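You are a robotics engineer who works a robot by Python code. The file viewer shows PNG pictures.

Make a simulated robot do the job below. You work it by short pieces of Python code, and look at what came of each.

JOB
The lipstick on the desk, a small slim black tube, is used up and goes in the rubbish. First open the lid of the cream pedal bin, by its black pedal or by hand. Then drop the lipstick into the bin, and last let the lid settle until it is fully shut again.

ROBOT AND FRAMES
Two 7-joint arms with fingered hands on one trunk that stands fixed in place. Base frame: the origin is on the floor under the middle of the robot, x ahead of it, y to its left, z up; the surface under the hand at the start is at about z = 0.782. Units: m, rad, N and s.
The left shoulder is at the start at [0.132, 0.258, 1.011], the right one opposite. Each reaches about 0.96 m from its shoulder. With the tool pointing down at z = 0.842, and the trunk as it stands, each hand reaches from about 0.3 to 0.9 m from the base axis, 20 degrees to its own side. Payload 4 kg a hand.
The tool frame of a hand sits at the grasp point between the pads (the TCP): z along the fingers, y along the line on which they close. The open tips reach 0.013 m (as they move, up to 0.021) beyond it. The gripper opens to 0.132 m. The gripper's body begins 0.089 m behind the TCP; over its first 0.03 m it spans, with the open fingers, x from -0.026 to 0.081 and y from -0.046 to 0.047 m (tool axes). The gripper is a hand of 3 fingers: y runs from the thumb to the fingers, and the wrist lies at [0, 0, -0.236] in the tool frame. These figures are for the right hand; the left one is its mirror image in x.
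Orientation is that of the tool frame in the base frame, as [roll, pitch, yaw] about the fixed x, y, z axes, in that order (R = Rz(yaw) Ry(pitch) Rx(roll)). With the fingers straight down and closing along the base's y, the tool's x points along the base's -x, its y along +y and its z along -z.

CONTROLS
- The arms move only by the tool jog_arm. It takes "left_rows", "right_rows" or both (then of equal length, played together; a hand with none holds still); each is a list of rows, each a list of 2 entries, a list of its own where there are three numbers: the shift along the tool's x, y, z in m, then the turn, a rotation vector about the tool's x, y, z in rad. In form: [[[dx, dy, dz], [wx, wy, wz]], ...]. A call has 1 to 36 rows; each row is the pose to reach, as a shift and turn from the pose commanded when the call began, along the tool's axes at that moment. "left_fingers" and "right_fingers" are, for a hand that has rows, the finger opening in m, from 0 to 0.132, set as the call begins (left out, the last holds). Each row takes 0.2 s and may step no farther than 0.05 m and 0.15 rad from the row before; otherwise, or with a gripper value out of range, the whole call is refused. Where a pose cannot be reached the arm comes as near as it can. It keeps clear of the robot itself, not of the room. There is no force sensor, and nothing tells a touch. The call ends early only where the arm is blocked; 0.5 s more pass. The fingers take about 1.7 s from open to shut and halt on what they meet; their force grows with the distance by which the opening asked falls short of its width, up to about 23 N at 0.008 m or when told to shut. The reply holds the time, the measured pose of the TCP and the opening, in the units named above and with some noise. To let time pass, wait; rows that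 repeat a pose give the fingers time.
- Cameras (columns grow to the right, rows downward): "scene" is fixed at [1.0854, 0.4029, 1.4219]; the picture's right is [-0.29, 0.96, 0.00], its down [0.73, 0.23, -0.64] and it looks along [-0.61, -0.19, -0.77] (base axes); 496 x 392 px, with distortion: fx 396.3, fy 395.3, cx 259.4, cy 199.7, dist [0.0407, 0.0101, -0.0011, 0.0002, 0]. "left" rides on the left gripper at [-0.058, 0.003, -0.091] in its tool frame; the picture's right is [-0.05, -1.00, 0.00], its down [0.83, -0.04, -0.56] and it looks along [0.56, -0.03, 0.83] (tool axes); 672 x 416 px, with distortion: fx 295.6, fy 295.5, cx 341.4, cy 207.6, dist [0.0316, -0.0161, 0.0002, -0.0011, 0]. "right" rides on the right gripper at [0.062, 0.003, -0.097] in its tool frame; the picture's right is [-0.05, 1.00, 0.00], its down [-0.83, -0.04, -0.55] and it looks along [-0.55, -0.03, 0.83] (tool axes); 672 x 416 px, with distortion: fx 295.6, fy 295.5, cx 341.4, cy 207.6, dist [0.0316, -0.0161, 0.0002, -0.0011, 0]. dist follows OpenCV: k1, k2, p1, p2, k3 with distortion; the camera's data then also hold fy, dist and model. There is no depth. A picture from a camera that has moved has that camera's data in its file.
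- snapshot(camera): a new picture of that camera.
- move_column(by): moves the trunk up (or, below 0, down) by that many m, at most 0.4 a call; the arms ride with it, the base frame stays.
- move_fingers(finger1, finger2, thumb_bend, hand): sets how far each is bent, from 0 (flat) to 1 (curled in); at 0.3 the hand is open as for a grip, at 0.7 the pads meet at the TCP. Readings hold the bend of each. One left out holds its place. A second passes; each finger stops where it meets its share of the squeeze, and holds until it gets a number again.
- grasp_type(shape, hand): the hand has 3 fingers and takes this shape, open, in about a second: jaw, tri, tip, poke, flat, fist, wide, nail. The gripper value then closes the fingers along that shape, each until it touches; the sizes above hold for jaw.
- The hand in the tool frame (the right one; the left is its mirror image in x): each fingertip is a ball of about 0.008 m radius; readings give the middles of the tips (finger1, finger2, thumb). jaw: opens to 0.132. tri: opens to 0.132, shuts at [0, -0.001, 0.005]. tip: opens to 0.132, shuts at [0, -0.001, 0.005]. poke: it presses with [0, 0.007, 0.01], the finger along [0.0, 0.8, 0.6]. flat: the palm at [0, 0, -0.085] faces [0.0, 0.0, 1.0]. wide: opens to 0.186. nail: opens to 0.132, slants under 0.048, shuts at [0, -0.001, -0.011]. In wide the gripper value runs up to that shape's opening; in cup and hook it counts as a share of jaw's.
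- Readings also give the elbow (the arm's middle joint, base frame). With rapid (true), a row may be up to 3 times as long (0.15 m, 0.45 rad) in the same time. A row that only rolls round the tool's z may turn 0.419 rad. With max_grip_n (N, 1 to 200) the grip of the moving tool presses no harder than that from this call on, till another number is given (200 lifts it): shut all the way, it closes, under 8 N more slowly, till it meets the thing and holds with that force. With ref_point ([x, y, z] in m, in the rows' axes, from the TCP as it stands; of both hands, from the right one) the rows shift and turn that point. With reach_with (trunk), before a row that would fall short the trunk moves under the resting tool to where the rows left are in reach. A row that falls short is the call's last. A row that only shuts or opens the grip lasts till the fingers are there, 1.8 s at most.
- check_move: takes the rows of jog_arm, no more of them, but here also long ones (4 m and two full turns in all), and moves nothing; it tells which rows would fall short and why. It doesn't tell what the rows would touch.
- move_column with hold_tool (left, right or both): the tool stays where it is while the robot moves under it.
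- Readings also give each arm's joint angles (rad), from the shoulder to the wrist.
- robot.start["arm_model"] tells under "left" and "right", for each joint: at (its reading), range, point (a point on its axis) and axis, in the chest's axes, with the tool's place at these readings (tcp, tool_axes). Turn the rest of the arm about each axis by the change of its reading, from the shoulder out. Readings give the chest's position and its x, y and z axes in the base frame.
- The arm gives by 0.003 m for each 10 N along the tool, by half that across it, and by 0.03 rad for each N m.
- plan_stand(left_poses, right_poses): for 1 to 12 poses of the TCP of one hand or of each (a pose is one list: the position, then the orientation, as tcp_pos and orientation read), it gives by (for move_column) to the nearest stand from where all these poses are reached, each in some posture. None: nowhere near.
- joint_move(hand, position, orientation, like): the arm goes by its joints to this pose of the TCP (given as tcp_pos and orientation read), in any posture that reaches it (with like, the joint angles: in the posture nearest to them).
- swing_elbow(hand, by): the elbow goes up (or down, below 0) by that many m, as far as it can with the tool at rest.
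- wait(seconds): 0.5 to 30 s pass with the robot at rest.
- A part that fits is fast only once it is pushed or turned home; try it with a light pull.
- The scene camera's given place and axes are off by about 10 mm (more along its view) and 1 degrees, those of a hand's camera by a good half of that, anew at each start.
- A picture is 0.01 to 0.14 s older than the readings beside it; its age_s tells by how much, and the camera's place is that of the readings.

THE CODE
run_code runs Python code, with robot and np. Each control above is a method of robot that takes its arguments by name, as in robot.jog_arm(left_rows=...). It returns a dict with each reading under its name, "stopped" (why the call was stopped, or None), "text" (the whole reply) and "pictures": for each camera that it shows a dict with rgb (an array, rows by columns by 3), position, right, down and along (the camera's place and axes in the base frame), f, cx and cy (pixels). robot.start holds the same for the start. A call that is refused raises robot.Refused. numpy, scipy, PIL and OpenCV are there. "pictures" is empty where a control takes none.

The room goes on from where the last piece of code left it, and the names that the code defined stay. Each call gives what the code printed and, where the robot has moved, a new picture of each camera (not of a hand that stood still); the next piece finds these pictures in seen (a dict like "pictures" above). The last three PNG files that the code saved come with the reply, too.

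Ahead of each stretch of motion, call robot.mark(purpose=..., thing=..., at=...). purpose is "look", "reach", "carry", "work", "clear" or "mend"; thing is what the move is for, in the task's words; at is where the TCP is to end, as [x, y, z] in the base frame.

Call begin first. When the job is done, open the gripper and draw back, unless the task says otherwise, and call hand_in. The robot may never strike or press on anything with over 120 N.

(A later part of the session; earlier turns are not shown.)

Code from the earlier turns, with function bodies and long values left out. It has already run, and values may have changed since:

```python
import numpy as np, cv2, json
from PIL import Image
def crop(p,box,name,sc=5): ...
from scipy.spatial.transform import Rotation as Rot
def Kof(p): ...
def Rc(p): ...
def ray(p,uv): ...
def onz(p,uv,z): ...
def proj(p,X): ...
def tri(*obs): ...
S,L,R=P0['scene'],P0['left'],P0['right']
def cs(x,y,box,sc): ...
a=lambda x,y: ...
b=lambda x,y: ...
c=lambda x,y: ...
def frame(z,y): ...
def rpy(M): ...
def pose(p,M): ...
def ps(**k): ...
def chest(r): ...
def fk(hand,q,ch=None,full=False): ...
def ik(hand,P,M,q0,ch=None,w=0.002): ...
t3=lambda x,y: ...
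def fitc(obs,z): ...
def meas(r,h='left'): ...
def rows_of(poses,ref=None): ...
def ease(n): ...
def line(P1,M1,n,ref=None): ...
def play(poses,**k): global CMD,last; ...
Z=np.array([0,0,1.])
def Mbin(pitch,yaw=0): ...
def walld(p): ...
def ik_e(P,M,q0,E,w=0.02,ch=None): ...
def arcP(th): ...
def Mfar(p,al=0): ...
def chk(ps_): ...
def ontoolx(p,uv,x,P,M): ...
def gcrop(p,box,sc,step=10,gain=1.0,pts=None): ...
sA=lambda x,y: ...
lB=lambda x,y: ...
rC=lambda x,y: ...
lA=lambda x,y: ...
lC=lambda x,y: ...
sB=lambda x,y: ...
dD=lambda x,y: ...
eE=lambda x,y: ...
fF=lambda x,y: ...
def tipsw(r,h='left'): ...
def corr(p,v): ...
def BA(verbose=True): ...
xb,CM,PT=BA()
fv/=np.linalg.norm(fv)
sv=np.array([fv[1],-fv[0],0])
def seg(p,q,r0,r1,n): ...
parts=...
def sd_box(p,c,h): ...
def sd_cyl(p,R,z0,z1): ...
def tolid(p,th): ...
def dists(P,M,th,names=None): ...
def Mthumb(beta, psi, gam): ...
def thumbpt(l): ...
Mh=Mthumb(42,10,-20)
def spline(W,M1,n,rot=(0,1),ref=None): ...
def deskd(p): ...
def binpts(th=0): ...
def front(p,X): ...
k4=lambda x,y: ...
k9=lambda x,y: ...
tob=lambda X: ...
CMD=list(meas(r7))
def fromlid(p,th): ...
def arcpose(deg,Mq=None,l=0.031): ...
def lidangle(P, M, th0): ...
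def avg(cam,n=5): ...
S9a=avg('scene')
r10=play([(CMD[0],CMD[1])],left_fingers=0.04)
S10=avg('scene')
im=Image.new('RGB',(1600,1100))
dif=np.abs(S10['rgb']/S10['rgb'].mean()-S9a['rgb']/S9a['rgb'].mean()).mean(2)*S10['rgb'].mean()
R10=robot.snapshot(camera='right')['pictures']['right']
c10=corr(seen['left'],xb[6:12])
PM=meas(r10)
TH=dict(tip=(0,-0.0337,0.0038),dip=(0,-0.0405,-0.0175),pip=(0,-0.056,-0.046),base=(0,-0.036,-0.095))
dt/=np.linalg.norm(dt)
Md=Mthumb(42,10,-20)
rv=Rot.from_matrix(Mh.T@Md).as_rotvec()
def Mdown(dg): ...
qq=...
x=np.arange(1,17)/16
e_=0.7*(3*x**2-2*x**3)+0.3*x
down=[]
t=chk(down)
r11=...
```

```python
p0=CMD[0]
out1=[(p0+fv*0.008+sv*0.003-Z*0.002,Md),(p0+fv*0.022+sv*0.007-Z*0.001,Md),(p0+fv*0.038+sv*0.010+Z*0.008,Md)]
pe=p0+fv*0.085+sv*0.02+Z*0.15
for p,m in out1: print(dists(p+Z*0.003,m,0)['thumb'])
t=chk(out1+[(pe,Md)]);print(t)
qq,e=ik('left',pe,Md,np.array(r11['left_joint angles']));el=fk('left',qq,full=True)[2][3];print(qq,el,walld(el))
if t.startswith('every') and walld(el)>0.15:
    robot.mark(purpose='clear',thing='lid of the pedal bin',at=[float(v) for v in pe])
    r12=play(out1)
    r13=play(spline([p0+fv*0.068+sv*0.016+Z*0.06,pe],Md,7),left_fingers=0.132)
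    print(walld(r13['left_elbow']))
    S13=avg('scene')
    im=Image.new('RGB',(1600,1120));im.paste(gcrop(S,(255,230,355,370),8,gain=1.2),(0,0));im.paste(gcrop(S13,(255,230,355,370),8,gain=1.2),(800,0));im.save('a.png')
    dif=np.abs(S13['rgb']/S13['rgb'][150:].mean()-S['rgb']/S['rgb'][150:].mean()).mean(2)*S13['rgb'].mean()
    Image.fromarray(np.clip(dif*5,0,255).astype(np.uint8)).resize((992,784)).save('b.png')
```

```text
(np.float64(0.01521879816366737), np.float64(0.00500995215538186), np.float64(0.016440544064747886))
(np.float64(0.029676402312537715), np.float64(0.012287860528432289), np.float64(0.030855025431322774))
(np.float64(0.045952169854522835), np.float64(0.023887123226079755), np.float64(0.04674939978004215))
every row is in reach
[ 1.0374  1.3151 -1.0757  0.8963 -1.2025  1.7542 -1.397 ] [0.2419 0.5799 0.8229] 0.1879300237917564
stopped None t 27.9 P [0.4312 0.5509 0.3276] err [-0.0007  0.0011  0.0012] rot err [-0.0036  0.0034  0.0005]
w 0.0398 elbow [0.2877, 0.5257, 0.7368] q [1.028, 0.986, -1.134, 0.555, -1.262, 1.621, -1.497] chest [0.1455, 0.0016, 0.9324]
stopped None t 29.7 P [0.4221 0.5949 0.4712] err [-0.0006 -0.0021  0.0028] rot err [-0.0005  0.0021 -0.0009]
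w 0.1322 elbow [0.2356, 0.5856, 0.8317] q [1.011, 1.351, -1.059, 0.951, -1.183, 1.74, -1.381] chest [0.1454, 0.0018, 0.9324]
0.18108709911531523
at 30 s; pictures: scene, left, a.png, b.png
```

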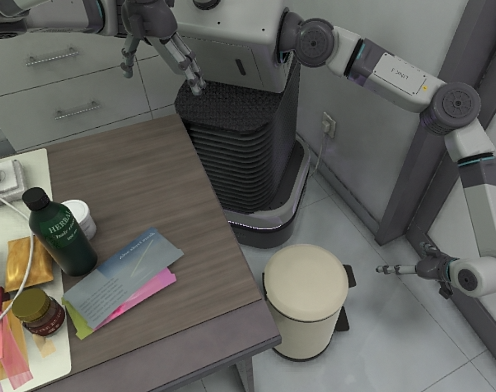

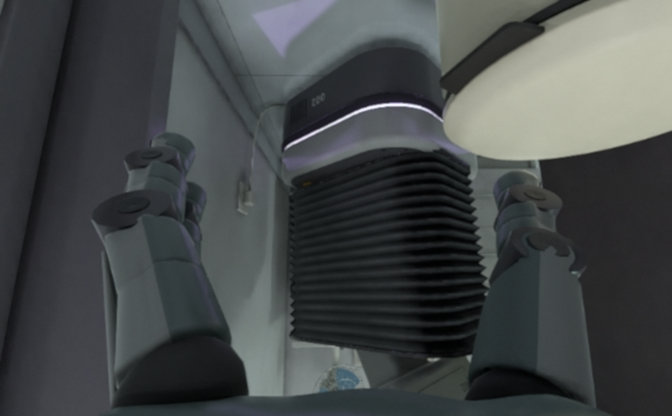

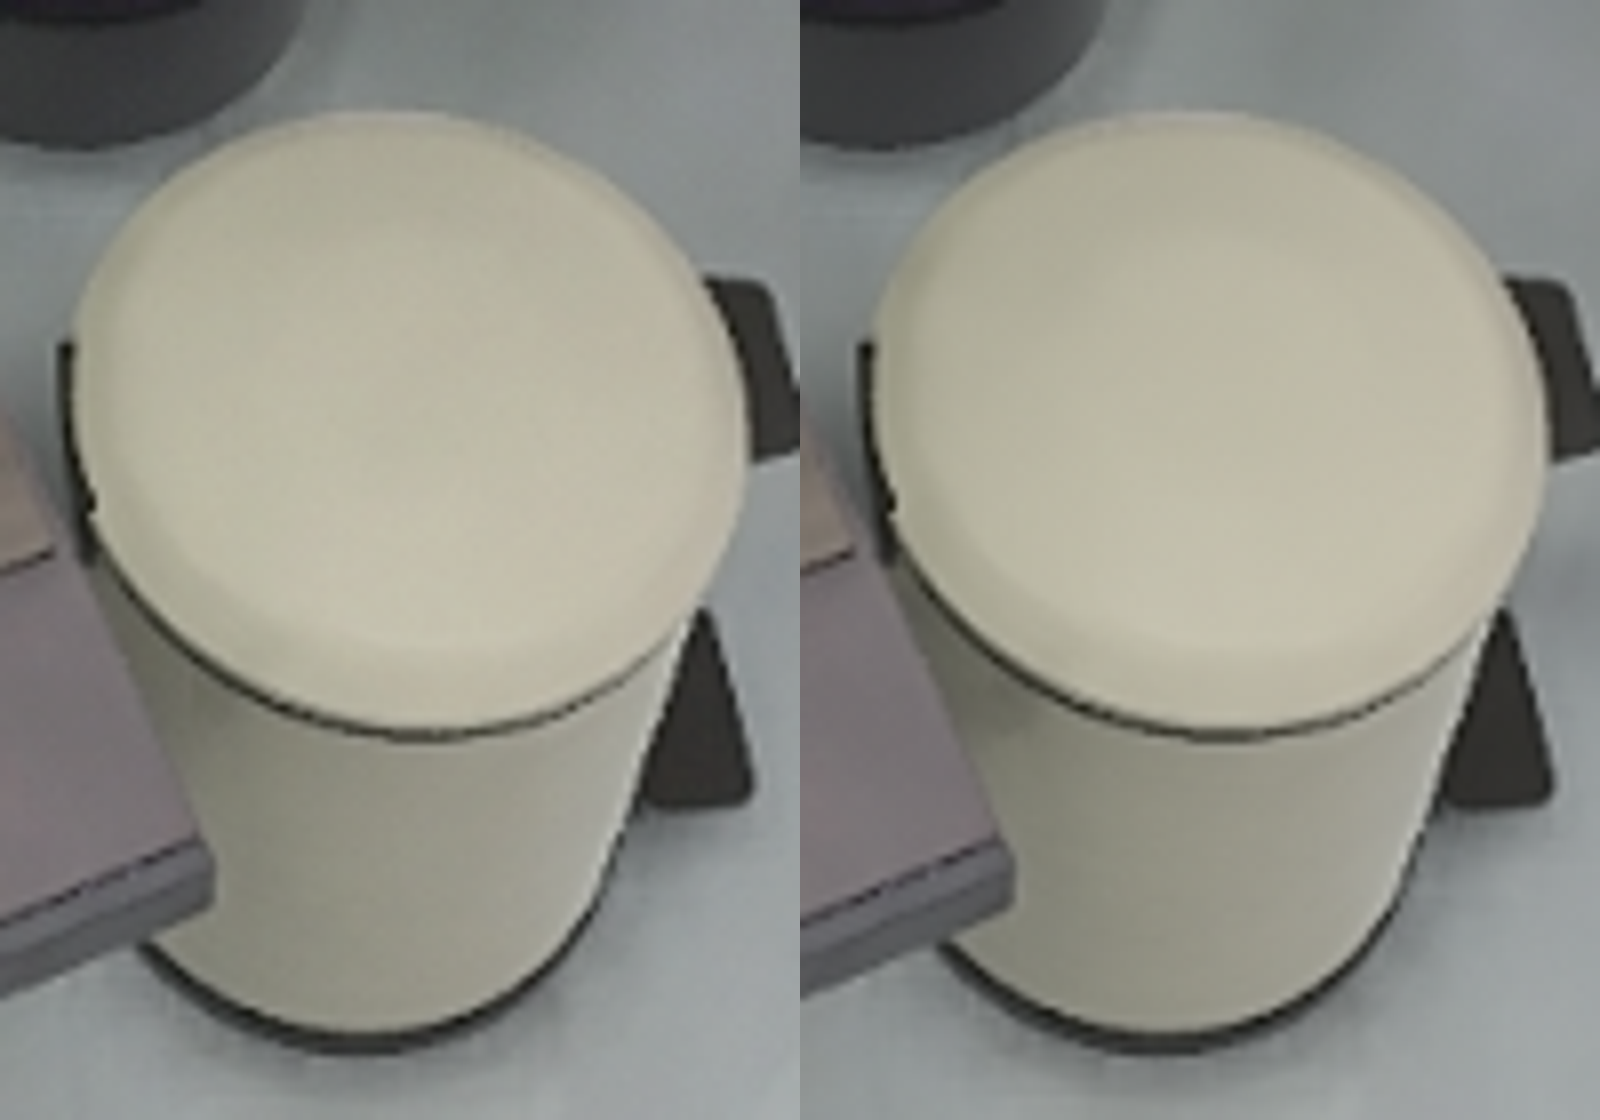

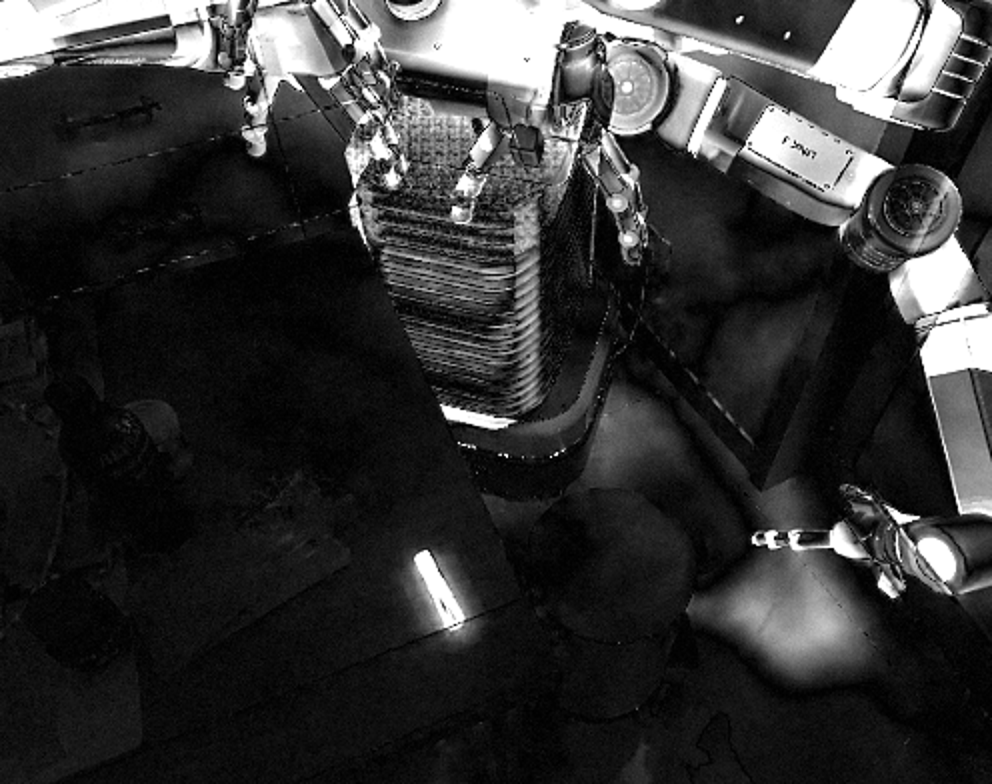

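Request:
hand_in()

```text
Handed in.
```

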